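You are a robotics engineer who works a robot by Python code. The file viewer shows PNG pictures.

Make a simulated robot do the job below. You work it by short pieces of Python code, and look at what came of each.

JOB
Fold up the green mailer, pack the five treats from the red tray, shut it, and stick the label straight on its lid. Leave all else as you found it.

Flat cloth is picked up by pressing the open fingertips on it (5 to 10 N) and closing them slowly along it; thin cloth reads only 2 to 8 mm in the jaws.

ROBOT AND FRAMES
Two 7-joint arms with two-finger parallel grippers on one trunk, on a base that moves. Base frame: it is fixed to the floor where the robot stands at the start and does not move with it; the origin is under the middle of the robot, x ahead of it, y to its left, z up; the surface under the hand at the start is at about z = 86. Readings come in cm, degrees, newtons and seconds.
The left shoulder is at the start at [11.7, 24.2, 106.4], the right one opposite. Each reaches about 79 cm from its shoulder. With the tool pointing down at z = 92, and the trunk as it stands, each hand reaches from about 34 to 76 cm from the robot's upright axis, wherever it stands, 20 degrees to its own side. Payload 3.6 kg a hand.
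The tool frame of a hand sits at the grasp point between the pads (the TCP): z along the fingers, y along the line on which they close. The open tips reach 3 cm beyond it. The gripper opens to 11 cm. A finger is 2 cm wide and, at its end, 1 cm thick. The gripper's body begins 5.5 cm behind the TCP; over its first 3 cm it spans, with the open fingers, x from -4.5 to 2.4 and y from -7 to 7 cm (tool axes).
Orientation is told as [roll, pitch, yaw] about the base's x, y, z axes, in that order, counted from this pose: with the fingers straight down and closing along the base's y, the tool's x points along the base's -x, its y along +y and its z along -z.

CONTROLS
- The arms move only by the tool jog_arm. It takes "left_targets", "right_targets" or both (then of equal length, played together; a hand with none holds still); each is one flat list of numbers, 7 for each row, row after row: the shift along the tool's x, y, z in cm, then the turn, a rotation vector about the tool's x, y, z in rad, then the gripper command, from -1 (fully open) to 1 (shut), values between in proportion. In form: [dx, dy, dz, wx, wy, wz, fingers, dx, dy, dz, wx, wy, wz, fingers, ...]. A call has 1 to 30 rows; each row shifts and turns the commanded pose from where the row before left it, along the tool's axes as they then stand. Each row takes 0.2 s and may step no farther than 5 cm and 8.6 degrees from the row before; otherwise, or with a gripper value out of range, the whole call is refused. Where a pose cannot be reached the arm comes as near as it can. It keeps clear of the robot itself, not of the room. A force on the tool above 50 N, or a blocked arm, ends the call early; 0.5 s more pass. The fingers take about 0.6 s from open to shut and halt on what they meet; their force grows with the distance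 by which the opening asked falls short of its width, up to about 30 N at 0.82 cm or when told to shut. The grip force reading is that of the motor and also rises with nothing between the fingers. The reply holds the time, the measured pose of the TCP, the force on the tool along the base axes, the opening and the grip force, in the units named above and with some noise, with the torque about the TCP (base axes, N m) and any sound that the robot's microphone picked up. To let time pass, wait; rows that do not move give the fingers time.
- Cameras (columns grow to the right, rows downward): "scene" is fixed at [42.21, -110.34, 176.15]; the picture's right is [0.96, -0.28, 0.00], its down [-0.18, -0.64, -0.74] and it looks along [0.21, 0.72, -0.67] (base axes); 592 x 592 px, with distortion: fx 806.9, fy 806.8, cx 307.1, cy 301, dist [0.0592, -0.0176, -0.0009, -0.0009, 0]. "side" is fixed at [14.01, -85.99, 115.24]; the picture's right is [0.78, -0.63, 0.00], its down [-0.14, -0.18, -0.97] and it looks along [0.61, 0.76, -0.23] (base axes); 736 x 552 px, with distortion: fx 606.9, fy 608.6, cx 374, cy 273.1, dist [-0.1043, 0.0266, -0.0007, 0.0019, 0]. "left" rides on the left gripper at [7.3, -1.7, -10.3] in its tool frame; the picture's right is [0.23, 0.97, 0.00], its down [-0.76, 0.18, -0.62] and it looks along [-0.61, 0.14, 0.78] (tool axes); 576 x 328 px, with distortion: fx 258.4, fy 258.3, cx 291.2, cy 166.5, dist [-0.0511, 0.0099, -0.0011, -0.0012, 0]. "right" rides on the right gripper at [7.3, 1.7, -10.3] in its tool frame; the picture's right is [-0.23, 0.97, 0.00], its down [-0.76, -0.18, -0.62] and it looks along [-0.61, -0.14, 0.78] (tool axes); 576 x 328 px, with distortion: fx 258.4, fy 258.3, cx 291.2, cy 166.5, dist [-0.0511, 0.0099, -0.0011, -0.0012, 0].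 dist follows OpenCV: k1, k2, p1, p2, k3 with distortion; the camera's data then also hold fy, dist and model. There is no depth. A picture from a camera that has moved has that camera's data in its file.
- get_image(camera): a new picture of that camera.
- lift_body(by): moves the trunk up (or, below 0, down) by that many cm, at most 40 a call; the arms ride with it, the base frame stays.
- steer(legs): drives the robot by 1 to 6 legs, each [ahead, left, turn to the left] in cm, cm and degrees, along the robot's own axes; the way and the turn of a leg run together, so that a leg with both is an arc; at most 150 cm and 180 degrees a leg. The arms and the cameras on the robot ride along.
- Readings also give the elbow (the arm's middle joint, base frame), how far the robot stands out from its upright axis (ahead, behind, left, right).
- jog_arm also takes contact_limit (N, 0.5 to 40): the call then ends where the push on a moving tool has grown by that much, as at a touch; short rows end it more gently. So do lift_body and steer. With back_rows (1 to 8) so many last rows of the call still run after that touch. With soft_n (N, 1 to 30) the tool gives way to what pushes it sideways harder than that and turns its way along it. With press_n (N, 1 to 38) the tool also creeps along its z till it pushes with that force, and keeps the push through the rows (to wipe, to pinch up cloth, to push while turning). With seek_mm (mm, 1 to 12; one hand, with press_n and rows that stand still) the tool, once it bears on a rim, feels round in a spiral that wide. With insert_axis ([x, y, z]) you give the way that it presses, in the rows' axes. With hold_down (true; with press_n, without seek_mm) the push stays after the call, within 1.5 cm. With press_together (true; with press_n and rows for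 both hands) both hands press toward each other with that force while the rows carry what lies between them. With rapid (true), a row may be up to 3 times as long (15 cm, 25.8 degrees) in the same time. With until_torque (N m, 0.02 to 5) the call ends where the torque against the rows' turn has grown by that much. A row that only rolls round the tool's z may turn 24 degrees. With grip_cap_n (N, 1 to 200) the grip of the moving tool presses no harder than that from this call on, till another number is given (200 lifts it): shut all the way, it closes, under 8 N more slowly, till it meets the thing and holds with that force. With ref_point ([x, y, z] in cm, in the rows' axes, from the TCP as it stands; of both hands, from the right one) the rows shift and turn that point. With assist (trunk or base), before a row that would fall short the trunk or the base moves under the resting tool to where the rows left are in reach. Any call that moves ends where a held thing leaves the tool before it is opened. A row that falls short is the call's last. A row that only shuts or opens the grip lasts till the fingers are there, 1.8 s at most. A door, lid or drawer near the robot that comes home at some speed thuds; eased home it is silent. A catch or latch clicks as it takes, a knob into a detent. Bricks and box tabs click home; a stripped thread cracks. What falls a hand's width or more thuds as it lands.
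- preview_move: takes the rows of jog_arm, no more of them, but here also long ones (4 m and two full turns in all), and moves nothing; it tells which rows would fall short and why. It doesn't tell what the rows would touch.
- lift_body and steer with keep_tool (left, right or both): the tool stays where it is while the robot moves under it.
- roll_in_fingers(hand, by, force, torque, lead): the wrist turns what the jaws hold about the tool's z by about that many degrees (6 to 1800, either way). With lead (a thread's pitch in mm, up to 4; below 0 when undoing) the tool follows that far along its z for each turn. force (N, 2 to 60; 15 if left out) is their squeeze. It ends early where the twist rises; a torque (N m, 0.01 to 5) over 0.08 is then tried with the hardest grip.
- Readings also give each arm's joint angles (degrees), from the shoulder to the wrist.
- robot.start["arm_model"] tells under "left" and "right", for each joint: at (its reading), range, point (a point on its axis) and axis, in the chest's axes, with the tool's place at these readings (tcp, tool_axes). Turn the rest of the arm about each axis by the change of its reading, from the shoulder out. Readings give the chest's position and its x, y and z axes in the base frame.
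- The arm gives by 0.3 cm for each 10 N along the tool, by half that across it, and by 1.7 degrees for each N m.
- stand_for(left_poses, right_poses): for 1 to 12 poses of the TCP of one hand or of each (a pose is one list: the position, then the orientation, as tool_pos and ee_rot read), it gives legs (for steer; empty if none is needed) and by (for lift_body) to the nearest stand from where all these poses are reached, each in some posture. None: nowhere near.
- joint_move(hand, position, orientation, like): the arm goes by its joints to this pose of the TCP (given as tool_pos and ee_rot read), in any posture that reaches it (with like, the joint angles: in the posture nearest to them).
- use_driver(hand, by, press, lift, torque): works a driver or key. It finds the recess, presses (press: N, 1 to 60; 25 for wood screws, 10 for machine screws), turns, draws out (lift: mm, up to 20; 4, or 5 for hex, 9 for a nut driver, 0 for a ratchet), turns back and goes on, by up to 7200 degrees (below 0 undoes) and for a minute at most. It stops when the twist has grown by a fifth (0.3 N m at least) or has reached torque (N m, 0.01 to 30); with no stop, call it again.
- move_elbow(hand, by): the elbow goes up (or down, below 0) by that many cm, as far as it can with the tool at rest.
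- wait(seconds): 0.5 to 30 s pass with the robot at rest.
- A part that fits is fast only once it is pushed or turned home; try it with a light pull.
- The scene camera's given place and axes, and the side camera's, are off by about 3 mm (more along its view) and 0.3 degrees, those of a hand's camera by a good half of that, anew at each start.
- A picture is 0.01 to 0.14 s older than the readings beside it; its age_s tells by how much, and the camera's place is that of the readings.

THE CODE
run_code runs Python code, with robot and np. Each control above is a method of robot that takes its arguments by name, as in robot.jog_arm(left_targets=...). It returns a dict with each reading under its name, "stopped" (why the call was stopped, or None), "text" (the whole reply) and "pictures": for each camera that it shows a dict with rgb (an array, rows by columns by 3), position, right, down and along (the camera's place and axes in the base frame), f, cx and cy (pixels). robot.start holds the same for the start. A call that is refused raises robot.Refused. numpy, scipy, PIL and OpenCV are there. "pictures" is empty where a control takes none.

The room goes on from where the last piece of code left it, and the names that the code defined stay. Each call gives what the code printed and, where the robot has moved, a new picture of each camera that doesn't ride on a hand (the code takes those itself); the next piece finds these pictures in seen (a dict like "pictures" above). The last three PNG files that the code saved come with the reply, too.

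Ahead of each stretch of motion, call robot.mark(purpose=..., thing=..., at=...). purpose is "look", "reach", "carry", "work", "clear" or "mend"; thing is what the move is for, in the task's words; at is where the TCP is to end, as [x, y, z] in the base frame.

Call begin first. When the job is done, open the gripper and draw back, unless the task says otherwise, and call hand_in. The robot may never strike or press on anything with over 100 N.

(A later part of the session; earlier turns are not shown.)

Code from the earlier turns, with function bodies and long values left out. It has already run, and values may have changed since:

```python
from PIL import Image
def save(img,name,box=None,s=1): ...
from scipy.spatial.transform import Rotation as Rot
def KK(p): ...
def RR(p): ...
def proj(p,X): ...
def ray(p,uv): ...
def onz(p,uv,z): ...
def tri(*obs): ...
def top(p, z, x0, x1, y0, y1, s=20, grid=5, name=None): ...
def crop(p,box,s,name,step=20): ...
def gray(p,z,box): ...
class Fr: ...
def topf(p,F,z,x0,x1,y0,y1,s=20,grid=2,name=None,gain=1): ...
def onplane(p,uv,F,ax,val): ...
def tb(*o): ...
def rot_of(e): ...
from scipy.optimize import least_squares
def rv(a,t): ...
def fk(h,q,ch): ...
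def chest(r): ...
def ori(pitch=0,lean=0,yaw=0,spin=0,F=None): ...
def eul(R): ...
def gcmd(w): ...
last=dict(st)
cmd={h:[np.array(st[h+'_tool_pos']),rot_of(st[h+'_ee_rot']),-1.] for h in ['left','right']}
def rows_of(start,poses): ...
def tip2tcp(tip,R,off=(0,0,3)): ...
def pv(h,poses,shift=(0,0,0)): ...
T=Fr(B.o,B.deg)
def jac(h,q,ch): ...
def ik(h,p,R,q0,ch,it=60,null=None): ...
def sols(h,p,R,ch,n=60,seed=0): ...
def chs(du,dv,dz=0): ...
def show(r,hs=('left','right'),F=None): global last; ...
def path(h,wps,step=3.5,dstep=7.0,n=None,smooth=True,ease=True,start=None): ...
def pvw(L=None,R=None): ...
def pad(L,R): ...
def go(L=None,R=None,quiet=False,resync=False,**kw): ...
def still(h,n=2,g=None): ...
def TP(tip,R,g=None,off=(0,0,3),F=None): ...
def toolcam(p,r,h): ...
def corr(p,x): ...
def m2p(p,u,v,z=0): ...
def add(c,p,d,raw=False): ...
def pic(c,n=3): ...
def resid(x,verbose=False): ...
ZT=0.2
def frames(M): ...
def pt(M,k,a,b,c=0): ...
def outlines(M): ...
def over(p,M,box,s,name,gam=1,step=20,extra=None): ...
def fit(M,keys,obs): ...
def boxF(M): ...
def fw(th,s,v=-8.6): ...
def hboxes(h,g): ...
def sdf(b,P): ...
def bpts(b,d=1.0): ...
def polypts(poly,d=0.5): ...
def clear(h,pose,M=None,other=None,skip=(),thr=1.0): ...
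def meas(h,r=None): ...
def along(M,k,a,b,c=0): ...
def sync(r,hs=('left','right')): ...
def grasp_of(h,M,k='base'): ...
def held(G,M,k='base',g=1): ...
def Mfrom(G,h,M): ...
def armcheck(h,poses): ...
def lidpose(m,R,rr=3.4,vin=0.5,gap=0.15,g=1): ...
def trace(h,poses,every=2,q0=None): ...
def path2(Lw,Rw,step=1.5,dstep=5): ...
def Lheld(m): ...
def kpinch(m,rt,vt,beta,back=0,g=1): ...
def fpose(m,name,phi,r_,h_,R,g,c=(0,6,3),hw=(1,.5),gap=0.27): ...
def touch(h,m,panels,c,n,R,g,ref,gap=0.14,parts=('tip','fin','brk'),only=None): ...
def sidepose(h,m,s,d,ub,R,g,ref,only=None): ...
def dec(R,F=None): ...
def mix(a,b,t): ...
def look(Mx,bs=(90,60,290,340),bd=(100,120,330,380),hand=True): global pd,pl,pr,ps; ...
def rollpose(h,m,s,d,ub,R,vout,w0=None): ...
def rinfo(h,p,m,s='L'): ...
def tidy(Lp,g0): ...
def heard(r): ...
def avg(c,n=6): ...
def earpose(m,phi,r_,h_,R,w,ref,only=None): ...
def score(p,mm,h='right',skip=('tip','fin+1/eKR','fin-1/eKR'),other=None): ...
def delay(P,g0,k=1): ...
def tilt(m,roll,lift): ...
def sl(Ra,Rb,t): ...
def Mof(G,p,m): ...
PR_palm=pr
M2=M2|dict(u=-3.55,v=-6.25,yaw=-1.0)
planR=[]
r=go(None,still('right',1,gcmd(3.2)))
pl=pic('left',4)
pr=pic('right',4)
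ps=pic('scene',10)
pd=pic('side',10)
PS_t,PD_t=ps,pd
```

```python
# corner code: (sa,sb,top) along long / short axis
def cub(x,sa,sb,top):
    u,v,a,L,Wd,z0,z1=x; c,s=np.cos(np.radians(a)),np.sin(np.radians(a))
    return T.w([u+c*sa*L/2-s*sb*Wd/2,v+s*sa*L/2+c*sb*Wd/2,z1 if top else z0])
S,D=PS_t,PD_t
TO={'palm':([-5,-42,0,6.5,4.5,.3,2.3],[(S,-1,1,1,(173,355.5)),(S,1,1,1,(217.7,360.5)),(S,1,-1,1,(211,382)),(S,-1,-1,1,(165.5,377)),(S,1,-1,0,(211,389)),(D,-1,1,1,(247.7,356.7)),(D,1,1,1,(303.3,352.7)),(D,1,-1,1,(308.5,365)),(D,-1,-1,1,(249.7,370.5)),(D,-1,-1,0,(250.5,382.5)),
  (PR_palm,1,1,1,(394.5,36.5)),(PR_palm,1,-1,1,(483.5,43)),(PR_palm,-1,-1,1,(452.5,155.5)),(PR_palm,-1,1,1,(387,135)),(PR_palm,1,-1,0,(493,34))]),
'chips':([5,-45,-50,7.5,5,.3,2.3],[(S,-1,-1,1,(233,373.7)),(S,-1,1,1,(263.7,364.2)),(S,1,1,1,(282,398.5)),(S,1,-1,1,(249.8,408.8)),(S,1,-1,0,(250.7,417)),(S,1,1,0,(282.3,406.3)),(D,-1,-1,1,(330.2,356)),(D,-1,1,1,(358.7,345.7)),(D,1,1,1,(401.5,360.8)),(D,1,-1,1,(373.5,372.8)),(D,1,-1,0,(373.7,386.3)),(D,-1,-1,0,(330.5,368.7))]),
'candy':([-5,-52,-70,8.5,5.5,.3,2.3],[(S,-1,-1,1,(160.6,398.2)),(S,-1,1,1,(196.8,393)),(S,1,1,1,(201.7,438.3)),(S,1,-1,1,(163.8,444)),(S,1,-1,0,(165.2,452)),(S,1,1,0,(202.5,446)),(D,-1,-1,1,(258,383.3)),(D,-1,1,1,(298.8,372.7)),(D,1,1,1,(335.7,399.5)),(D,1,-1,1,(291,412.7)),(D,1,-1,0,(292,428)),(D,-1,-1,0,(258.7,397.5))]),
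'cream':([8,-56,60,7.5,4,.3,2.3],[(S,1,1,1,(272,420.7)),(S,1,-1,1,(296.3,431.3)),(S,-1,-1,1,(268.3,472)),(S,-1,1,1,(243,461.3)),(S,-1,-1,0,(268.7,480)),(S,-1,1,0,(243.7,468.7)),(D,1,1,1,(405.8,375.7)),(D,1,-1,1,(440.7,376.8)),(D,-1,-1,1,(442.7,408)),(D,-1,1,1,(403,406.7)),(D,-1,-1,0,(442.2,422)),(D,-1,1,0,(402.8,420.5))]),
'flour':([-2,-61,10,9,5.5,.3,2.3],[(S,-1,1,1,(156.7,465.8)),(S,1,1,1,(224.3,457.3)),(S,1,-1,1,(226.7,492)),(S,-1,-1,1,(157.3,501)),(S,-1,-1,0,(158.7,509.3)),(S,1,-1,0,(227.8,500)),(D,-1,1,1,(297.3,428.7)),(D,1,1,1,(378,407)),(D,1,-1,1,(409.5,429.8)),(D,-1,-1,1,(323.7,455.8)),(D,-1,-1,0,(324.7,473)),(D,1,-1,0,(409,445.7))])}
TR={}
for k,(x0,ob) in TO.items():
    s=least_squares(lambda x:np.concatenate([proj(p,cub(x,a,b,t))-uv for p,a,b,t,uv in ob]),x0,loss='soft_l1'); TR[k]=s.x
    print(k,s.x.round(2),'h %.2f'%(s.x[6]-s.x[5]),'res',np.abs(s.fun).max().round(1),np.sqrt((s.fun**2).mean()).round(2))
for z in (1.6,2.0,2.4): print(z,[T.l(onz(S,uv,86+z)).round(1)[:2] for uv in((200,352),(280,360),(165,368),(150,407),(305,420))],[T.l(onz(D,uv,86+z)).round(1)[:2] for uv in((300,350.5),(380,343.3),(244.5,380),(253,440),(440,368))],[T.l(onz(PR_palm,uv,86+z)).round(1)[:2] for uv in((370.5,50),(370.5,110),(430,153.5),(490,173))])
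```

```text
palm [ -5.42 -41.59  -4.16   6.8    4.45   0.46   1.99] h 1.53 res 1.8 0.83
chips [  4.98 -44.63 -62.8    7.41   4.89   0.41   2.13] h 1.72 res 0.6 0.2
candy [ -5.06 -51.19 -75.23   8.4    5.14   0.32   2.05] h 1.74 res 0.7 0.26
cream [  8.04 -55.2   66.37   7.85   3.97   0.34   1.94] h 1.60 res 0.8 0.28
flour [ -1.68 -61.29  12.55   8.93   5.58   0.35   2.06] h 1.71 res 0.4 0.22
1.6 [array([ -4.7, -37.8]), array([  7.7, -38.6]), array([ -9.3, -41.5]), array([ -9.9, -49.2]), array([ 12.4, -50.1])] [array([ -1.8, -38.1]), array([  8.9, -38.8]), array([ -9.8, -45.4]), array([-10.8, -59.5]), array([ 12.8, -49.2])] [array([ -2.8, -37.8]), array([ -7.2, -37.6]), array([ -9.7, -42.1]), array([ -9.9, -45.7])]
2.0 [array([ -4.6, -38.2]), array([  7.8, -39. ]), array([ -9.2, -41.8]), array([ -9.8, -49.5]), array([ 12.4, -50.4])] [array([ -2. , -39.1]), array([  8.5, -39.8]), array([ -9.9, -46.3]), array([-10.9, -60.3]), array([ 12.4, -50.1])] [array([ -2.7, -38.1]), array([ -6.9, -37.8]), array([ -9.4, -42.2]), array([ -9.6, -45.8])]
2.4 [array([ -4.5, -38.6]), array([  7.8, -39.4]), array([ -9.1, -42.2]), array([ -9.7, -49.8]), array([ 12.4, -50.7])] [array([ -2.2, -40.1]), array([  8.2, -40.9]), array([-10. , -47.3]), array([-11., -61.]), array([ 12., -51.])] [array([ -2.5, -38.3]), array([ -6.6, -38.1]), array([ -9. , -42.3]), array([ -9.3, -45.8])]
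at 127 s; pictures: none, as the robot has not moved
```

```python
M3=M2|dict(u=-3.35,v=-6.15,yaw=-0.3,WR=90,SR=92,IR=88.5,eFR=90,eKR=90,F=85.5,K=86.5)
def dpinch(m,s,r_=4.6,s_=11.6,off=0,inward=True,g=1):
    o,Q=frames(m)['d'+s]; sg=-1 if s=='L' else 1
    er=Q[:,0]; es=Q[:,1]*sg; a=np.radians(off)
    z=-es*np.cos(a)-er*np.sin(a); x=(er*np.cos(a)-es*np.sin(a))*(-1 if inward else 1)
    R=np.c_[x,np.cross(z,x),z]
    return (o+er*r_+es*s_-3*z,R,g)
def reach(h,poses,q0=None,ch=None):
    q=np.array(last[h+'_joint angles'] if q0 is None else q0,float); ch=ch or chest(last); out=[]
    for p,R,g in poses:
        q,e,pts=ik(h,p,R,q,ch,60); out.append((round(float(e),3),q.round().astype(int).tolist(),T.l(pts[3]).round().astype(int).tolist()))
    return out
for u,v,yw in [(-3.35,-6.15,0),(-6.5,-8,0),(-6.5,-8,8),(-6.5,-10,8)]:
    print('box',u,v,yw)
    for h,s,inw in (('left','L',False),('right','R',True)):
        m=M3|dict(u=u,v=v,yaw=yw); p=dpinch(m|dict(lid=5),s,inward=inw)
        P=path(h,[p],step=4,dstep=10)+[dpinch(m|{'lid':l,'d'+s:d},s,inward=inw) for l,d in((10,30),(12,60),(15,92),(30,92),(45,92))]
        o=reach(h,P); print('  ',h); [print('     ',x) for x in (o[-6],o[-3],o[-1])]
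```

```text
box -3.35 -6.15 0
   left
      (0.082, [120, 1, -13, 15, 78, -154, -42], [-23, 0, 33])
      (0.0, [120, 35, -76, 80, 141, -131, 76], [-31, 15, 28])
      (0.0, [95, 59, -57, 124, 101, -98, 72], [-42, 21, 19])
   right
      (0.0, [135, 12, -98, 65, 159, -125, -153], [-6, -48, 35])
      (0.0, [155, 1, -121, 79, 161, -93, -69], [-13, -45, 43])
      (0.0, [170, -12, -124, 107, 131, -71, -40], [-22, -41, 47])
box -6.5 -8 0
   left
      (0.0, [122, 20, -74, 47, 149, -152, -19], [-25, 8, 29])
      (0.0, [134, 40, -95, 90, 144, -115, 71], [-34, 15, 32])
      (0.0, [122, 66, -86, 131, 101, -84, 76], [-45, 22, 25])
   right
      (0.0, [138, 17, -98, 77, 159, -121, -148], [-6, -51, 36])
      (0.0, [159, 4, -120, 89, 161, -89, -66], [-15, -47, 45])
      (0.0, [169, -9, -118, 113, 130, -77, -32], [-22, -42, 47])
box -6.5 -8 8
   left
      (0.0, [123, 26, -77, 56, 153, -150, -9], [-27, 11, 29])
      (0.0, [137, 42, -97, 95, 144, -114, 80], [-36, 16, 33])
      (0.0, [128, 64, -92, 136, 100, -90, 92], [-45, 21, 26])
   right
      (0.0, [135, 14, -96, 70, 158, -125, -158], [-6, -49, 35])
      (0.0, [156, 5, -118, 87, 158, -90, -74], [-13, -48, 44])
      (0.0, [170, -5, -120, 117, 122, -70, -39], [-21, -44, 47])
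box -6.5 -10 8
   left
      (0.0, [123, 26, -78, 59, 154, -149, -6], [-27, 11, 30])
      (0.0, [138, 40, -98, 96, 144, -112, 83], [-35, 15, 34])
      (0.0, [130, 61, -93, 137, 100, -91, 97], [-43, 21, 27])
   right
      (0.0, [136, 17, -97, 74, 158, -124, -158], [-6, -51, 35])
      (0.0, [157, 9, -118, 92, 157, -90, -74], [-13, -50, 44])
      (0.0, [170, -1, -120, 122, 120, -71, -37], [-20, -46, 48])
at 127 s; pictures: none, as the robot has not moved
```

```python
ZF=0.37
def gpose(k,yaw,tilt_,c,shift=0.0,side=0.0):
    u,v,a,L,Wd,z0,z1=TR[k]; R=ori(0,0,yaw,0,F=T)@Rot.from_euler('y',tilt_,degrees=True).as_matrix()
    e=np.array([np.cos(np.radians(a)),np.sin(np.radians(a))]); n=np.array([-e[1],e[0]])
    tz=ZF+0.27+np.sin(np.radians(tilt_))
    mid=T.w([*(np.array([u,v])+e*shift+n*side),1.35])
    tip=mid+R[:,2]*((86+tz-mid[2])/R[2,2])
    return (tip-3*R[:,2],R,gcmd(Wd+2*c))
def up(p,dz,g=None): return (p[0]+np.array([0,0,dz]),p[1],p[2] if g is None else g)
M4=M3|dict(u=-6.5,v=-8.0,yaw=0); B=B4=boxF(M4)
pf=gpose('flour',TR['flour'][2]-180,0,0.95)
B3=boxF(M3)
Rw=[TP((-2.0,-12.2,10.3),ori(14,0,0,-180,F=B3),gcmd(3.2),F=B3),
    TP((-5.0,-29,12.5),ori(8,0,0,-177,F=T),gcmd(5),F=T),
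    TP((-2.6,-53,10.0),ori(1,0,0,-169,F=T),pf[2],F=T),up(pf,3.6),pf]
Rp=path('right',Rw,step=4.2,dstep=7); Rp=delay(Rp,cmd['right'][2])
d=T.w([M4['u'],M4['v'],0])-T.w([M3['u'],M3['v'],0])
l0=cmd['left']; l1=(l0[0]+d,l0[1],1)
pre=dpinch(M4|dict(lid=3),'L',4.6,14.6,inward=False,g=gcmd(3.2))
Lw=[(l1[0]+B4.R@np.array([0,0.3,8.0]),l1[1],gcmd(3.2)),TP((2.5,15.5,19.5),ori(9,0,0,-55),gcmd(3.2))]
k0=6
Lp=still('left',k0)+path('left',[l1],n=4,ease=True)+[(l1[0],l1[1],gcmd(3.2))]*2
Lp+=path('left',Lw,step=3.5,dstep=7.5,start=Lp[-1])
print(len(Lp),len(Rp)); Lq,Rq=pad(Lp,Rp)
for i,(a,b) in enumerate(zip(Lq,Rq)):
    m=mix(M3,M4,float(np.clip((i-k0+1)/4,0,1))); print(i,T.l(b[0]+3*b[1][:,2]).round(1),clear('right',b,m,a,thr=1.2,skip=('treats','tray')),clear('left',a,m,None,thr=1.0,skip=('/WL','/IL','/SL','/eFL','/eKL')))
print(pvw(Lp,Rp)[:400]); print(armcheck('right',Rp)); print(armcheck('left',Lp)); trace('right',Rp,4)
```

```text
24 16
0 [ -4.9 -18.2   5.4] {'tip-1/SR': 1.1, 'fin-1/SR': 1.1, 'tip-1/IR': 1.0, 'fin-1/IR': 1.0} {}
1 [ -5.2 -18.3   9.4] {} {}
2 [ -5.6 -19.   11. ] {} {}
3 [ -5.4 -22.9  12. ] {} {}
4 [ -5.1 -27.7  12.5] {} {}
5 [ -4.8 -31.6  12.5] {} {}
6 [ -4.4 -35.4  12.3] {} {}
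7 [ -4.  -39.4  12. ] {} {}
8 [ -3.6 -43.3  11.6] {} {}
9 [ -3.2 -47.1  11.1] {} {}
10 [ -2.8 -50.7  10.5] {} {}
11 [ -2.5 -54.2   9.7] {} {}
12 [ -2.  -58.3   7.8] {} {}
13 [ -1.7 -61.1   5.1] {} {}
14 [ -1.7 -61.3   2.5] {} {}
15 [ -1.7 -61.3   0.6] {'tip-1/table': 0.6, 'tip+1/table': 0.6} {}
16 [ -1.7 -61.3   0.6] {'tip-1/table': 0.6, 'tip+1/table': 0.6} {}
17 [ -1.7 -61.3   0.6] {'tip-1/table': 0.6, 'tip+1/table': 0.6} {}
18 [ -1.7 -61.3   0.6] {'tip-1/table': 0.6, 'tip+1/table': 0.6} {}
19 [ -1.7 -61.3   0.6] {'tip-1/table': 0.6, 'tip+1/table': 0.6} {}
20 [ -1.7 -61.3   0.6] {'tip-1/table': 0.6, 'tip+1/table': 0.6} {}
21 [ -1.7 -61.3   0.6] {'tip-1/table': 0.6, 'tip+1/table': 0.6} {}
22 [ -1.7 -61.3   0.6] {'tip-1/table': 0.6, 'tip+1/table': 0.6} {}
23 [ -1.7 -61.3   0.6] {'tip-1/table': 0.6, 'tip+1/table': 0.6} {}
every row is in reach
right elbow [-20. -83.  19.]..[-10. -44.  42.] clear (13.2, 'table') ikerr 0.000 q [ 165.   93. -143.  127.  132. -120.  -97.]
left elbow [-35.  16.  23.]..[-32.  18.  29.] clear (9.2, 'sill') ikerr 0.000 q [ 122.   38.  -76.   79.  147. -137.   20.]
0 [-10. -44.  39.] [ 145.    2. -121.  100.  134.  -76.  -54.] 0.0
4 [-10. -56.  42.] [ 153.   22. -118.  111.  146.  -85.  -64.] 0.0
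8 [-12. -71.  36.] [ 159.   52. -125.  125.  146.  -97.  -76.] 0.0
12 [-18. -82.  24.] [ 169.   83. -137.  126.  147. -123.  -88.] 0.0
15 [-20. -83.  19.] [ 165.   93. -143.  127.  132. -120.  -97.] 0.0
at 127 s; pictures: scene, side
```

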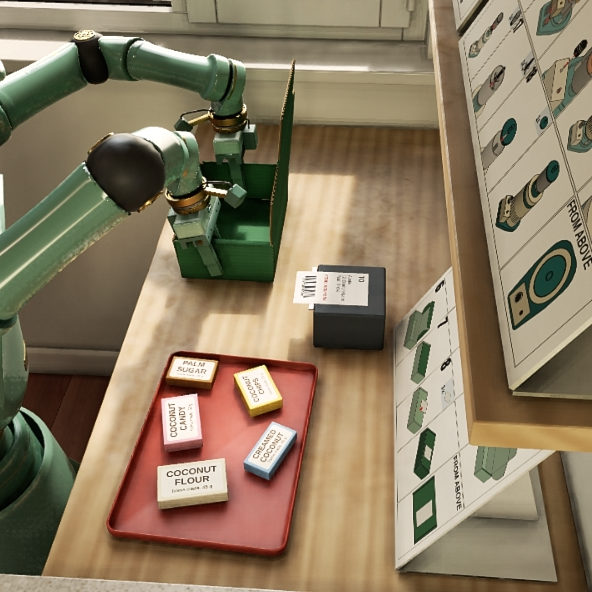

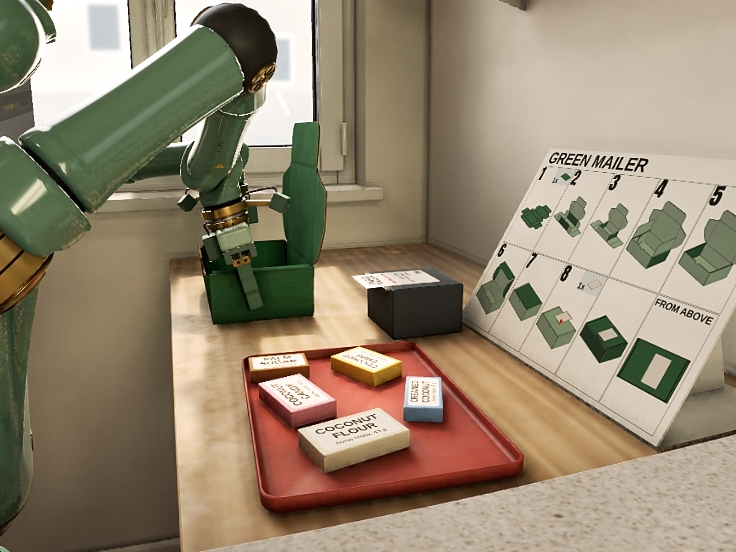

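```python
Rw2=Rw[:3]+[up(pf,4.0)]
Rp=delay(path('right',Rw2,step=4.0,dstep=7),cmd['right'][2]); n=len(Rp)
Lp=still('left',6)+path('left',[l1],n=4,ease=True)+[(l1[0],l1[1],gcmd(3.2))]*2
Lrest=path('left',Lw,step=3.8,dstep=7.8,start=Lp[-1]); Lp+=Lrest[:n-len(Lp)]; Lrest=Lrest[n-12:]
print(n,len(Lp),len(Lrest))
robot.mark(purpose='reach',thing='coconut flour treat',at=list(map(float,pf[0])))
r=go(Lp,Rp)
def tover(p,ks,box=(0,0,576,328),s=2,name='c.png',gam=1.2,TRx=None):
    ex={}
    for k in ks:
        x=(TRx or TR)[k]; ex[k]=np.array([cub(x,a,b,1) for a,b in((-1,-1),(1,-1),(1,1),(-1,1))])
    return over(p,None,box,s,name,gam,extra=ex)
pr=pic('right',3); tover(pr,TR)
ps=pic('scene',3); over(ps,M4,(130,50,330,330),3.4,'a.png',1.3);
```

```text
16 16 7
t 131.0 stopped: None
  left tcp [-1.24 12.56 16.06] tip [-0.96 12.58 13.07] err [-0.14 -0.22  0.02] 0.6deg F [0.2  0.61 0.2 ] M [0.03 0.04 0.03] open 3.22 0.2 elb [-35.  17.  28.] q [ 125.   44.  -89.   95.  143. -121.   63.]
  right tcp [  4.59 -53.17   7.54] tip [  4.58 -53.18   4.54] err [-0.24  0.11  0.  ] 0.3deg F [-0.7   0.17 -0.4 ] M [ 0.01 -0.02  0.06] open 7.29 0.0 elb [-20. -83.  21.] q [ 148.   91. -119.  126.  143. -127.  -92.]
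  | left joints allow a turn about the tool's z of: [270.0, -140.0]
  | right joints allow a turn about the tool's z of: [260.0, -80.0]
  | stops so far: 1
at 131 s; pictures: scene, side, c.png, a.png
```

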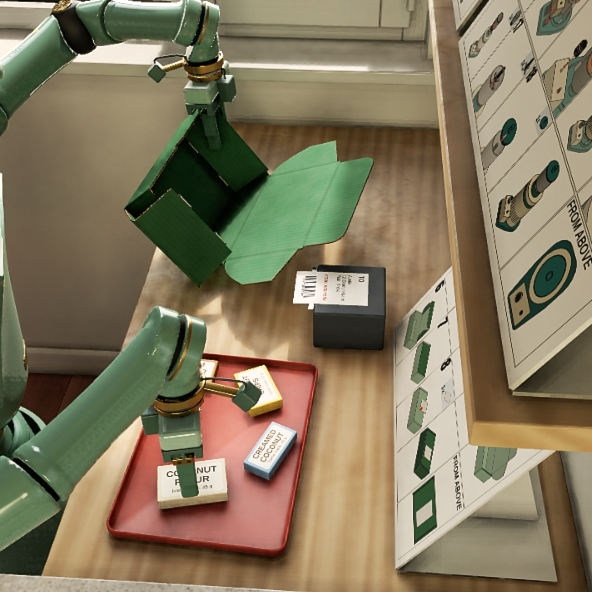

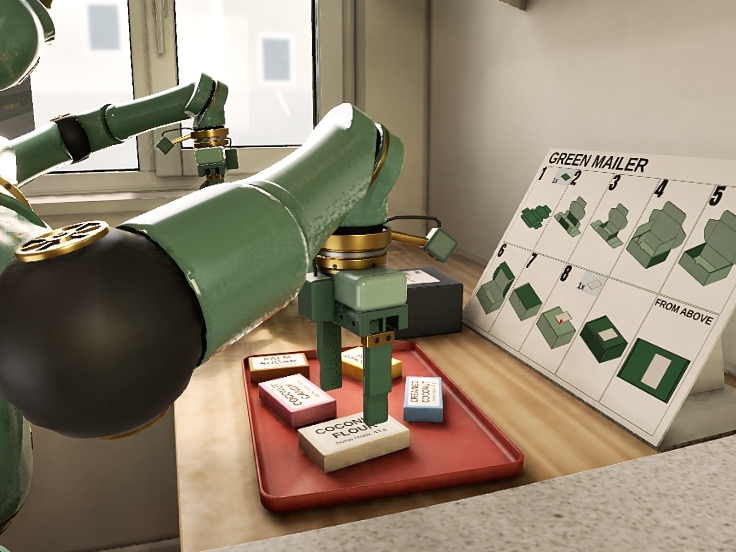

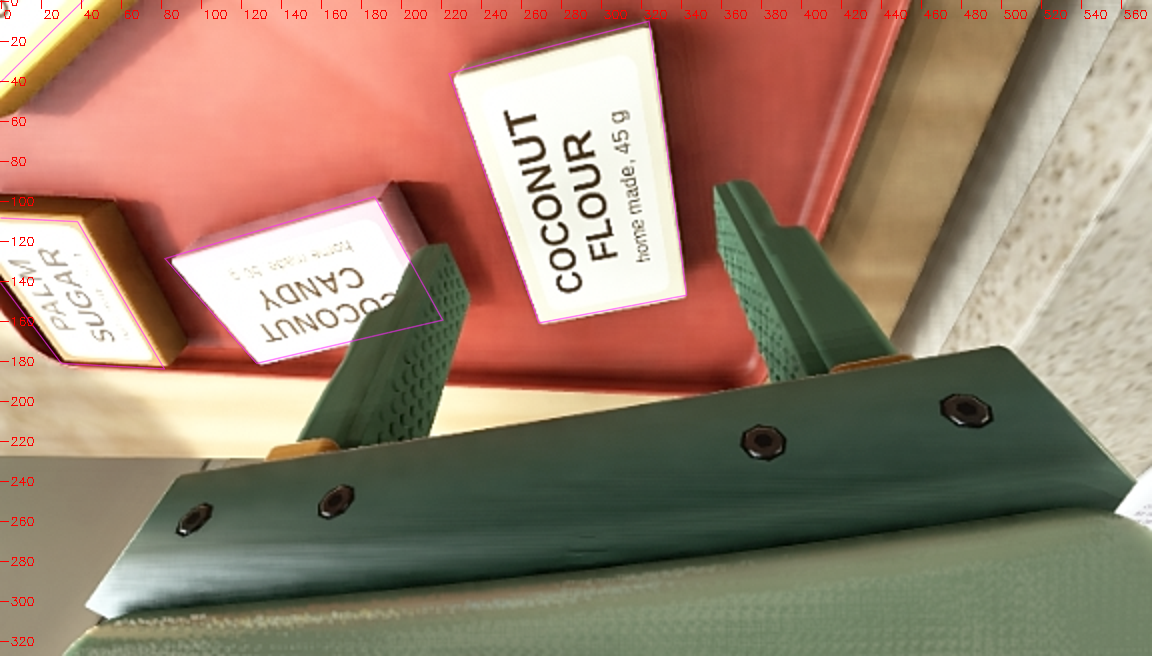

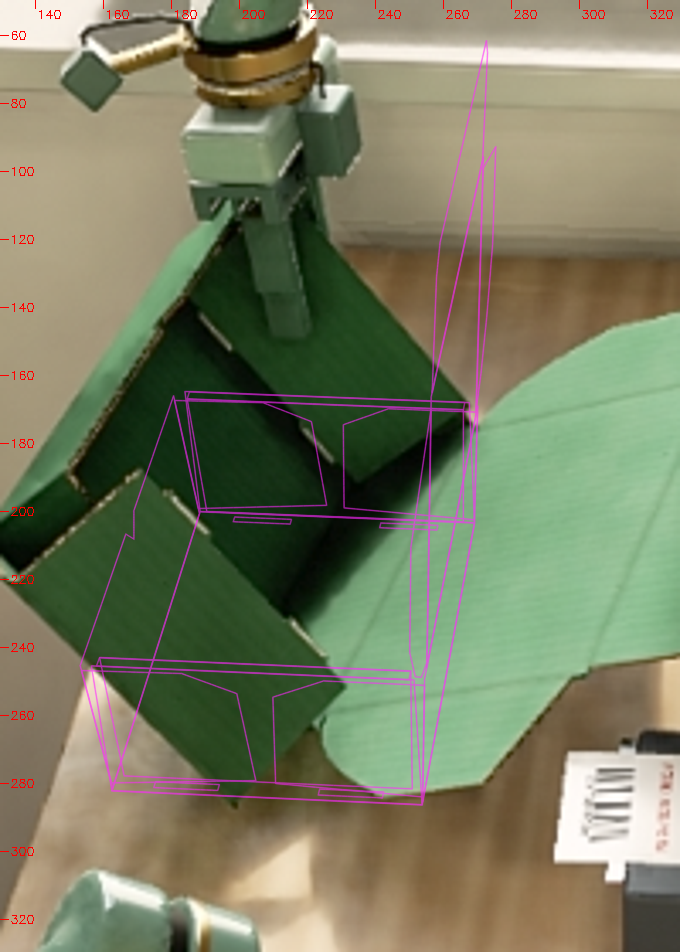

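```python
ps=pic('scene',6); pd=pic('side',3); pl=pic('left',4)
crop(dict(rgb=(255*(ps['rgb']/255.)**(1/1.6)).astype(np.uint8)),(115,80,390,305),5,'a.png',10)
crop(dict(rgb=(255*(pl['rgb']/255.)**(1/1.8)).astype(np.uint8)),(0,0,576,328),2.4,'b.png',20)
```

```text
at 131 s; pictures: a.png, b.png
```

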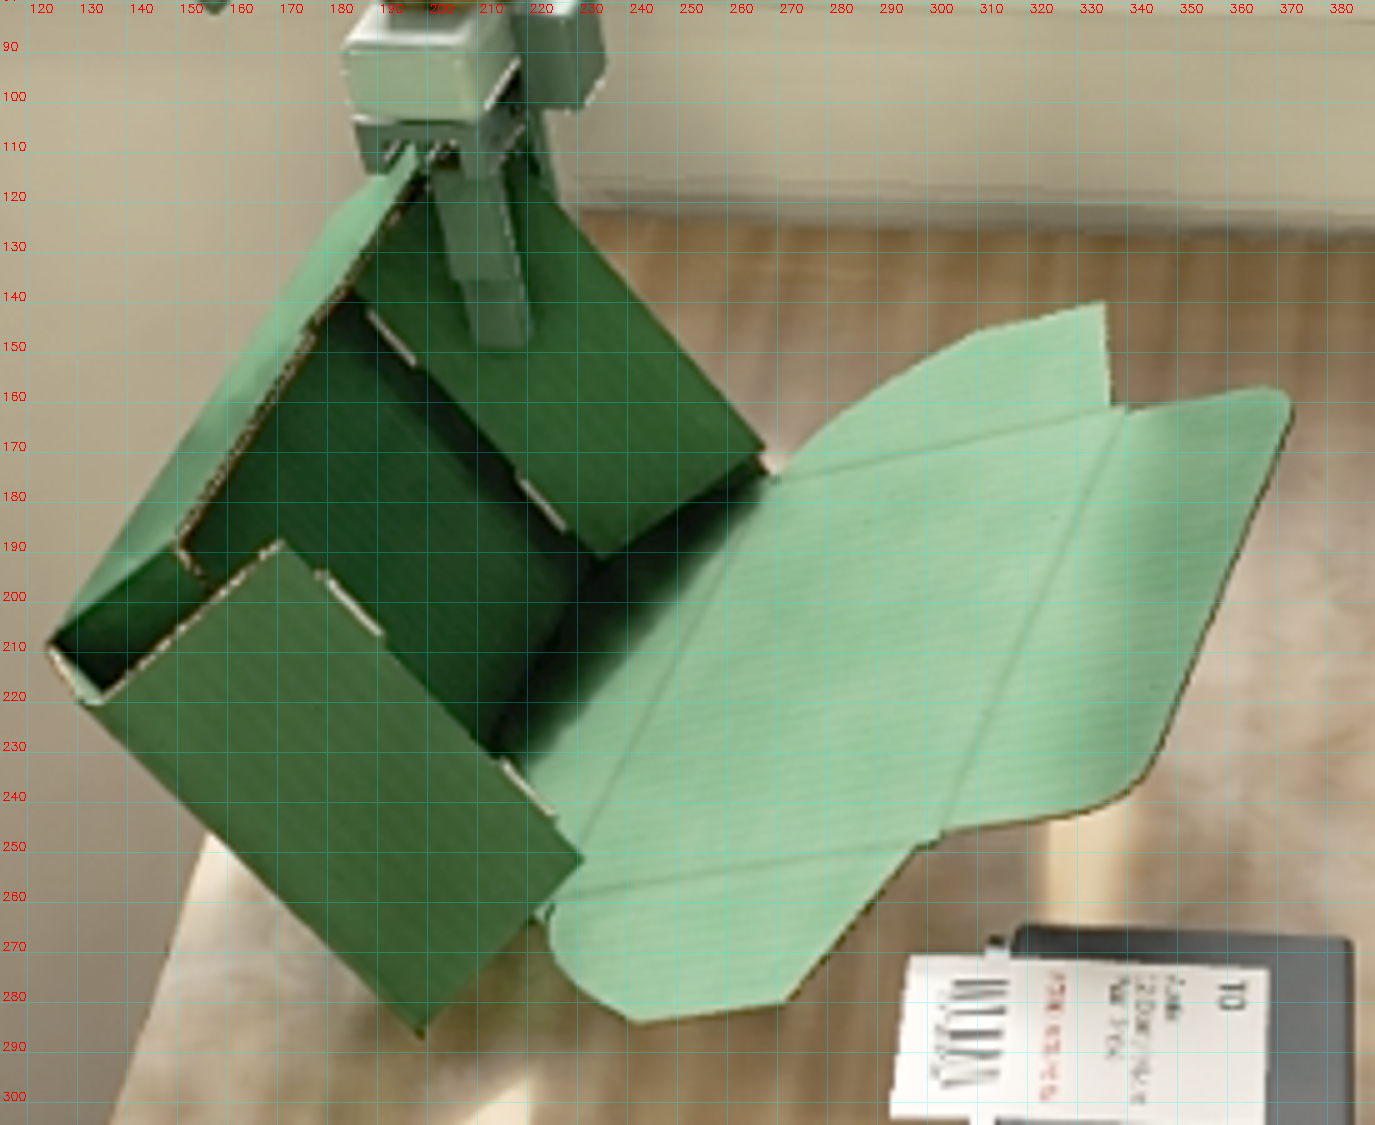

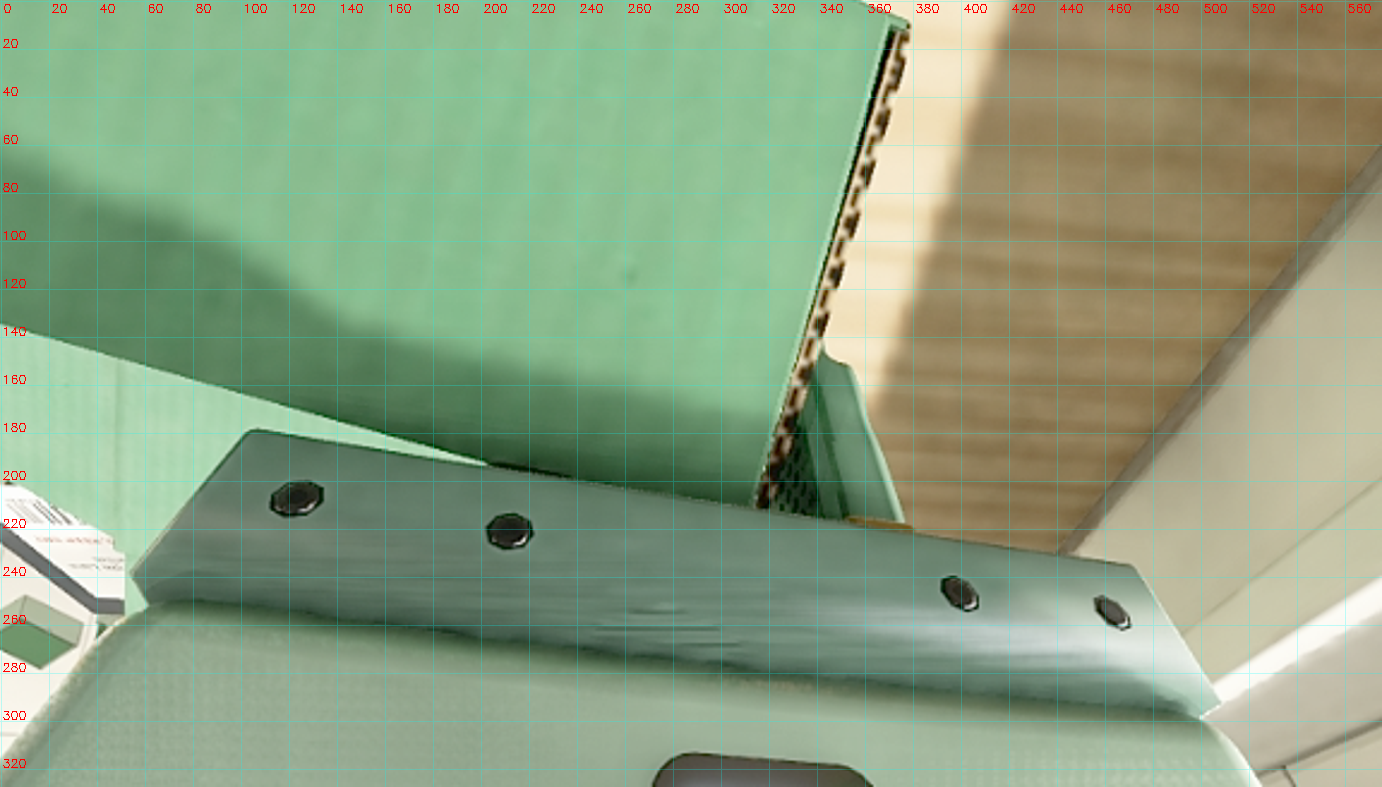

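```python
obs=[(ps,'lid',0,11.15,(269,176)),(ps,'lid',0,-11.15,(228,259.5)),(ps,'lid',15.35,11.15,(338.5,161)),(ps,'lid',15.35,-11.15,(302,247.5)),
(ps,'dL',7.1,-12.2,(335,140)),(ps,'dR',7.1,12.2,(271,280.3)),(ps,'dR',7.1,6.4,(241,284)),
(ps,'IR',7.45,-7.3,(171,187.5)),(ps,'IR',7.45,7.3,(231.5,251.5)),(ps,'IR',0,-7.6,(134,220.5)),(ps,'IR',0,7.6,(199,286)),
(ps,'IL',7.45,-7.3,(235,191.5)),(ps,'IL',0,-7.6,(267.5,170)),(ps,'F',7.8,12.05,(150,188)),(ps,'base',-7.85,-12.25,(124,209)),(ps,'F',7.8,-12.05,(201,111)),
(pl,'base',-7.85,12.25,(376,8))]
m0=M4|dict(u=-9,v=-8,z=8,pitch=50,roll=5,WR=60,SR=50,IR=50,SL=82,IL=82,F=80,K=80)
Mx=fit(m0,['u','v','z','yaw','pitch','roll','K','F','WR','SR','IL'],obs)
for a in(-7.85,7.85):
    for b in(-12.25,12.25): print(a,b,T.l(pt(Mx,'base',a,b)).round(1))
for k,a,b in [('tuck',6.9,10),('tuck',6.9,-10),('WR',7.95,7.85),('dR',7.1,6.4),('dR',7.1,12.2)]: print(k,T.l(pt(Mx,k,a,b)).round(1))
o,Q=frames(Mx)['base']; p,R,_=meas('left'); print('L tip in box',Q.T@(p+3*R[:,2]-o), Q.T@R[:,2],Q.T@R[:,1])
over(ps,Mx,(115,80,390,305),4.5,'a.png',1.5); over(pl,Mx,(0,0,576,328),2,'b.png',1.5);
```

```text
{'u': -12.26, 'v': -4.8, 'z': 7.49, 'yaw': -4.28, 'pitch': 52.53, 'roll': 11.55, 'K': 80.21, 'F': 82.6, 'WR': 45.42, 'SR': 43.22, 'IL': 72.77} res [ 0.8  2.  -1.3  1.2  1.3 -0.9 -0.7 -1.3  0.9 -0.  -0.2  0.1  0.6  1.3 -0.6  1.1 -0.4  0.4  0.5 -0.2  0.8 -1.4 -0.6 -0.  -1.3 -0.  -0.  -0.   0.8 -0.7  6.2
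 -9.9 -0.1 -0.3]
-7.85 -12.25 [-19.9 -16.3  12.4]
-7.85 12.25 [-14.2   7.4  15.4]
7.85 -12.25 [-10.3 -17.   -0. ]
7.85 12.25 [-4.7  6.7  3. ]
tuck [20.6 -3.4 16.2]
tuck [ 15.9 -22.7  13.8]
WR [ -7.3 -23.8   2.7]
dR [  0.5 -26.5   5.7]
dR [  5.4 -28.    8.3]
L tip in box [-1.87 10.83  4.5 ] [ 0.85 -0.09 -0.52] [ 0.04  0.99 -0.1 ]
at 131 s; pictures: a.png, b.png
```

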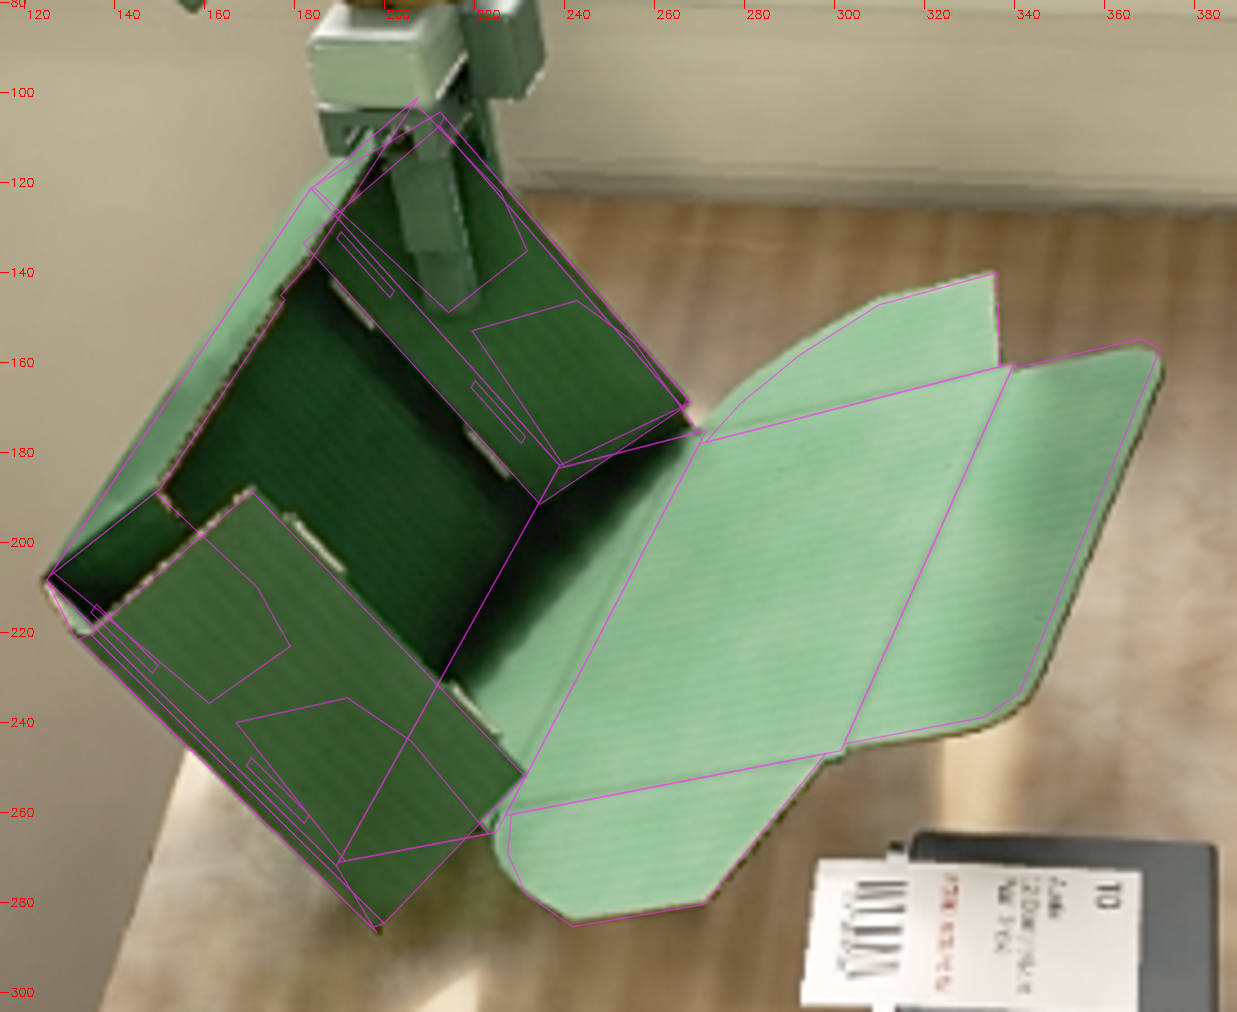

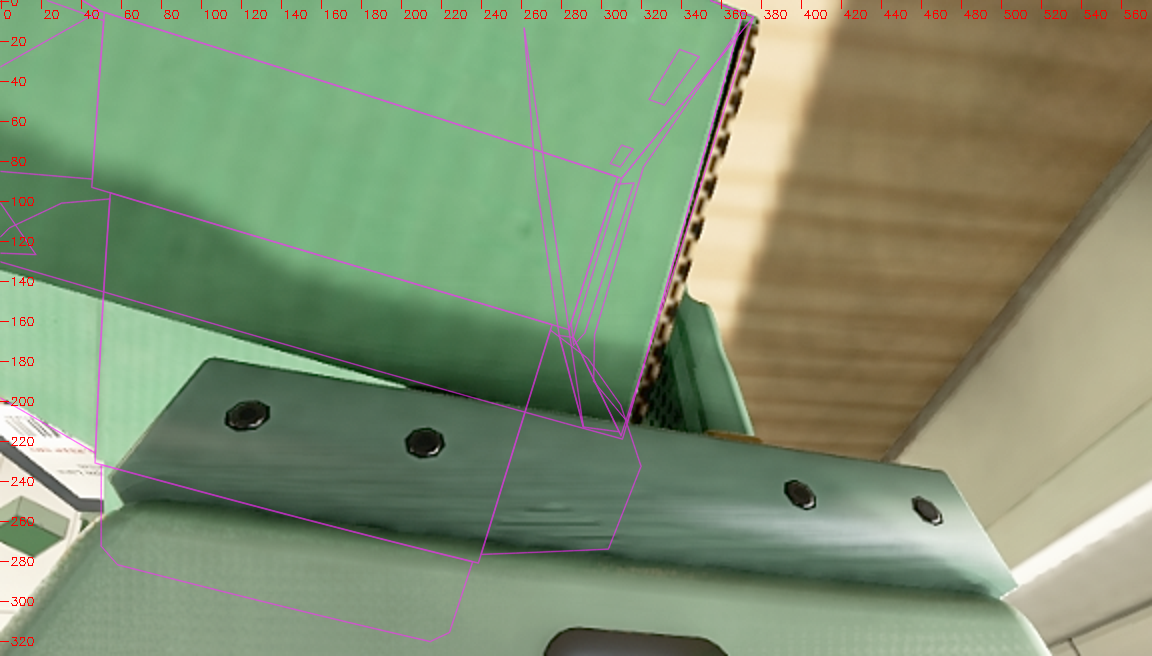

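```python
o,Q=frames(Mx)['base']; p,R,_=meas('left'); tipb=Q.T@(p+3*R[:,2]-o); corner=pt(Mx,'base',7.85,-12.25); corner[2]=86.1
def about(m,yaw,pitch,roll,du=0):
    Qn=T.R@Rot.from_euler('ZYX',[yaw,pitch,roll],degrees=True).as_matrix(); on=corner+T.R@np.array([du,0,0])-Qn@np.array([7.85,-12.25,0]); l=T.l(on)
    return m|dict(u=l[0],v=l[1],z=l[2]-ZT,yaw=yaw,pitch=pitch,roll=roll)
Lw=[]
for yaw,pitch,roll,du in [(-4.3,42,6,0),(-4,30,2.5,0),(-3,18,0.5,0.3),(-2,8,0,1.5),(-1,0,0,3.5)]:
    m=about(Mx,yaw,pitch,roll,du); tip=pt(m,'base',*tipb); Rn=ori(5,-3,-2,F=T); Lw.append((tip-3*Rn[:,2],Rn,cmd['left'][2])); print(T.l(tip).round(1),round(m['u'],1),round(m['v'],1))
Lp=path('left',Lw,step=1.6,dstep=5); print(len(Lp),pvw(Lp)[:200],armcheck('left',Lp))
robot.mark(purpose='mend',thing='green mailer',at=list(map(float,Lp[-1][0])))
r=go(Lp,None); My=m
look(My,bs=(90,60,330,350),bd=(100,100,340,390))
```

```text
[-11.3   5.6  11.7] -14.4 -4.5
[-14.4   6.2   9.7] -16.0 -4.3
[-16.6   6.4   7.6] -16.8 -4.4
[-17.    6.4   5.9] -16.2 -4.5
[-16.1   6.3   4.6] -14.5 -4.6
11 every row is in reach left elbow [-44.  18.  23.]..[-35.  22.  28.] clear (6.7, 'sill') ikerr 0.000 q [ 116.   63.  -91.  118.  133. -109.   68.]
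t 133.6 stopped: None
  left tcp [-9.96 14.26  7.61] tip [-9.7  14.09  4.63] err [-0.06 -0.18  0.13] 0.7deg F [-0.31  0.84 -0.6 ] M [-0.01 -0.   -0.03] open 3.23 0.9 elb [-43.  22.  23.] q [ 116.   63.  -90.  118.  133. -109.   68.]
  | left joints allow a turn about the tool's z of: [280.0, -110.0]
  | stops so far: 1
at 134 s; pictures: scene, side, a.png, c.png
```

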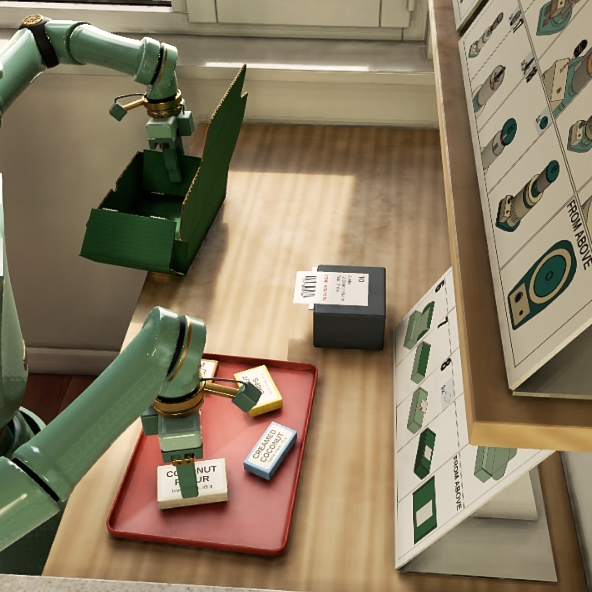

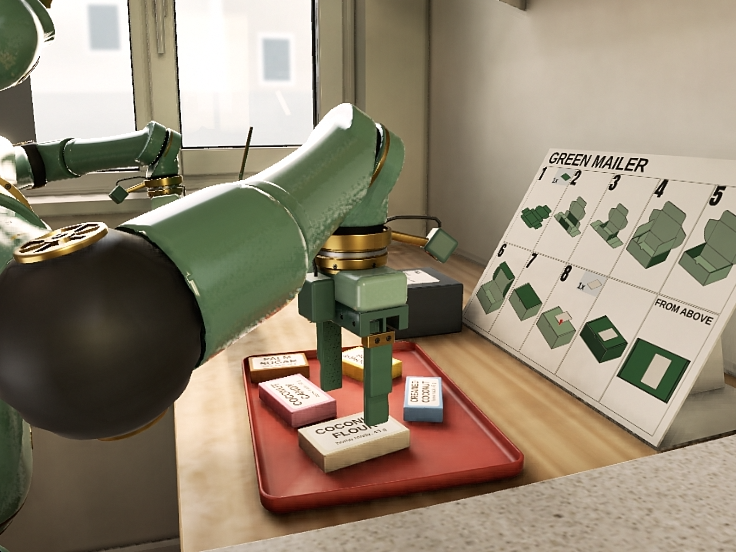

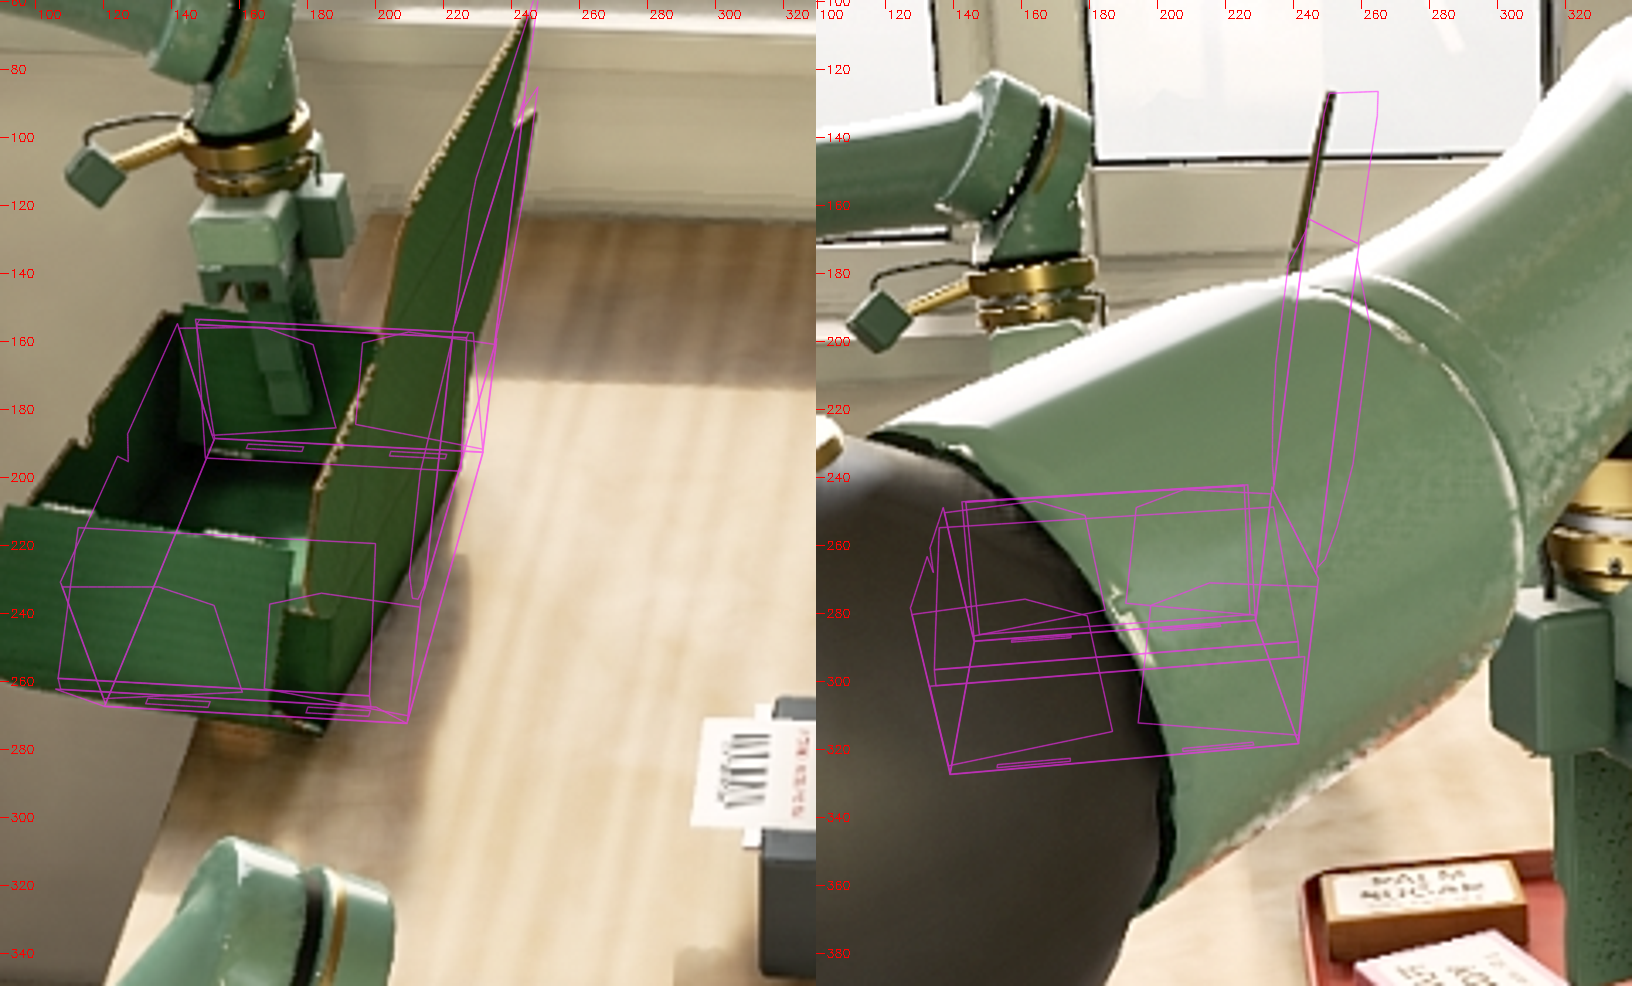

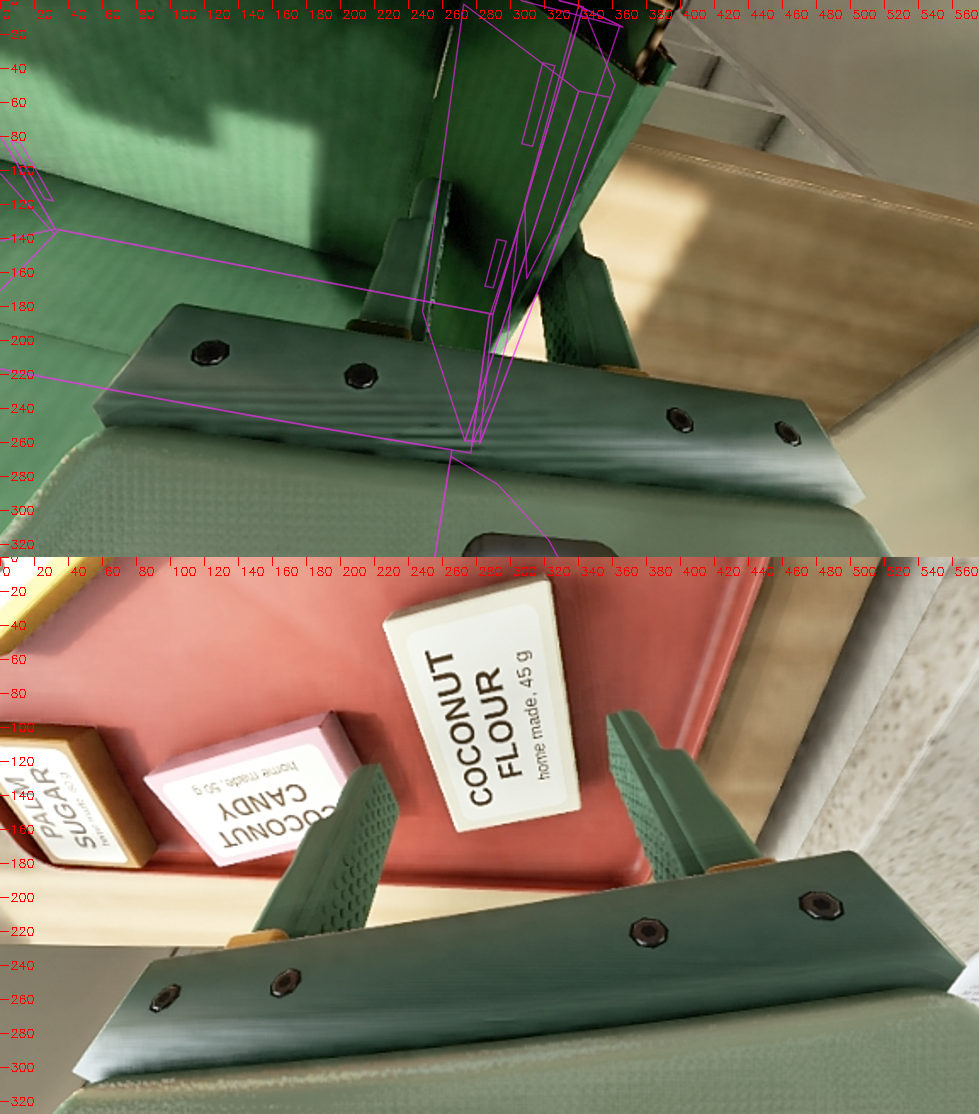

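```python
ps=pic('scene',6); pl=pic('left',4)
crop(dict(rgb=(255*(ps['rgb']/255.)**(1/1.7)).astype(np.uint8)),(70,85,260,290),5.5,'a.png',10)
crop(dict(rgb=(255*(pl['rgb']/255.)**(1/2.2)).astype(np.uint8)),(230,0,420,120),7,'b.png',10)
```

```text
at 134 s; pictures: a.png, b.png
```

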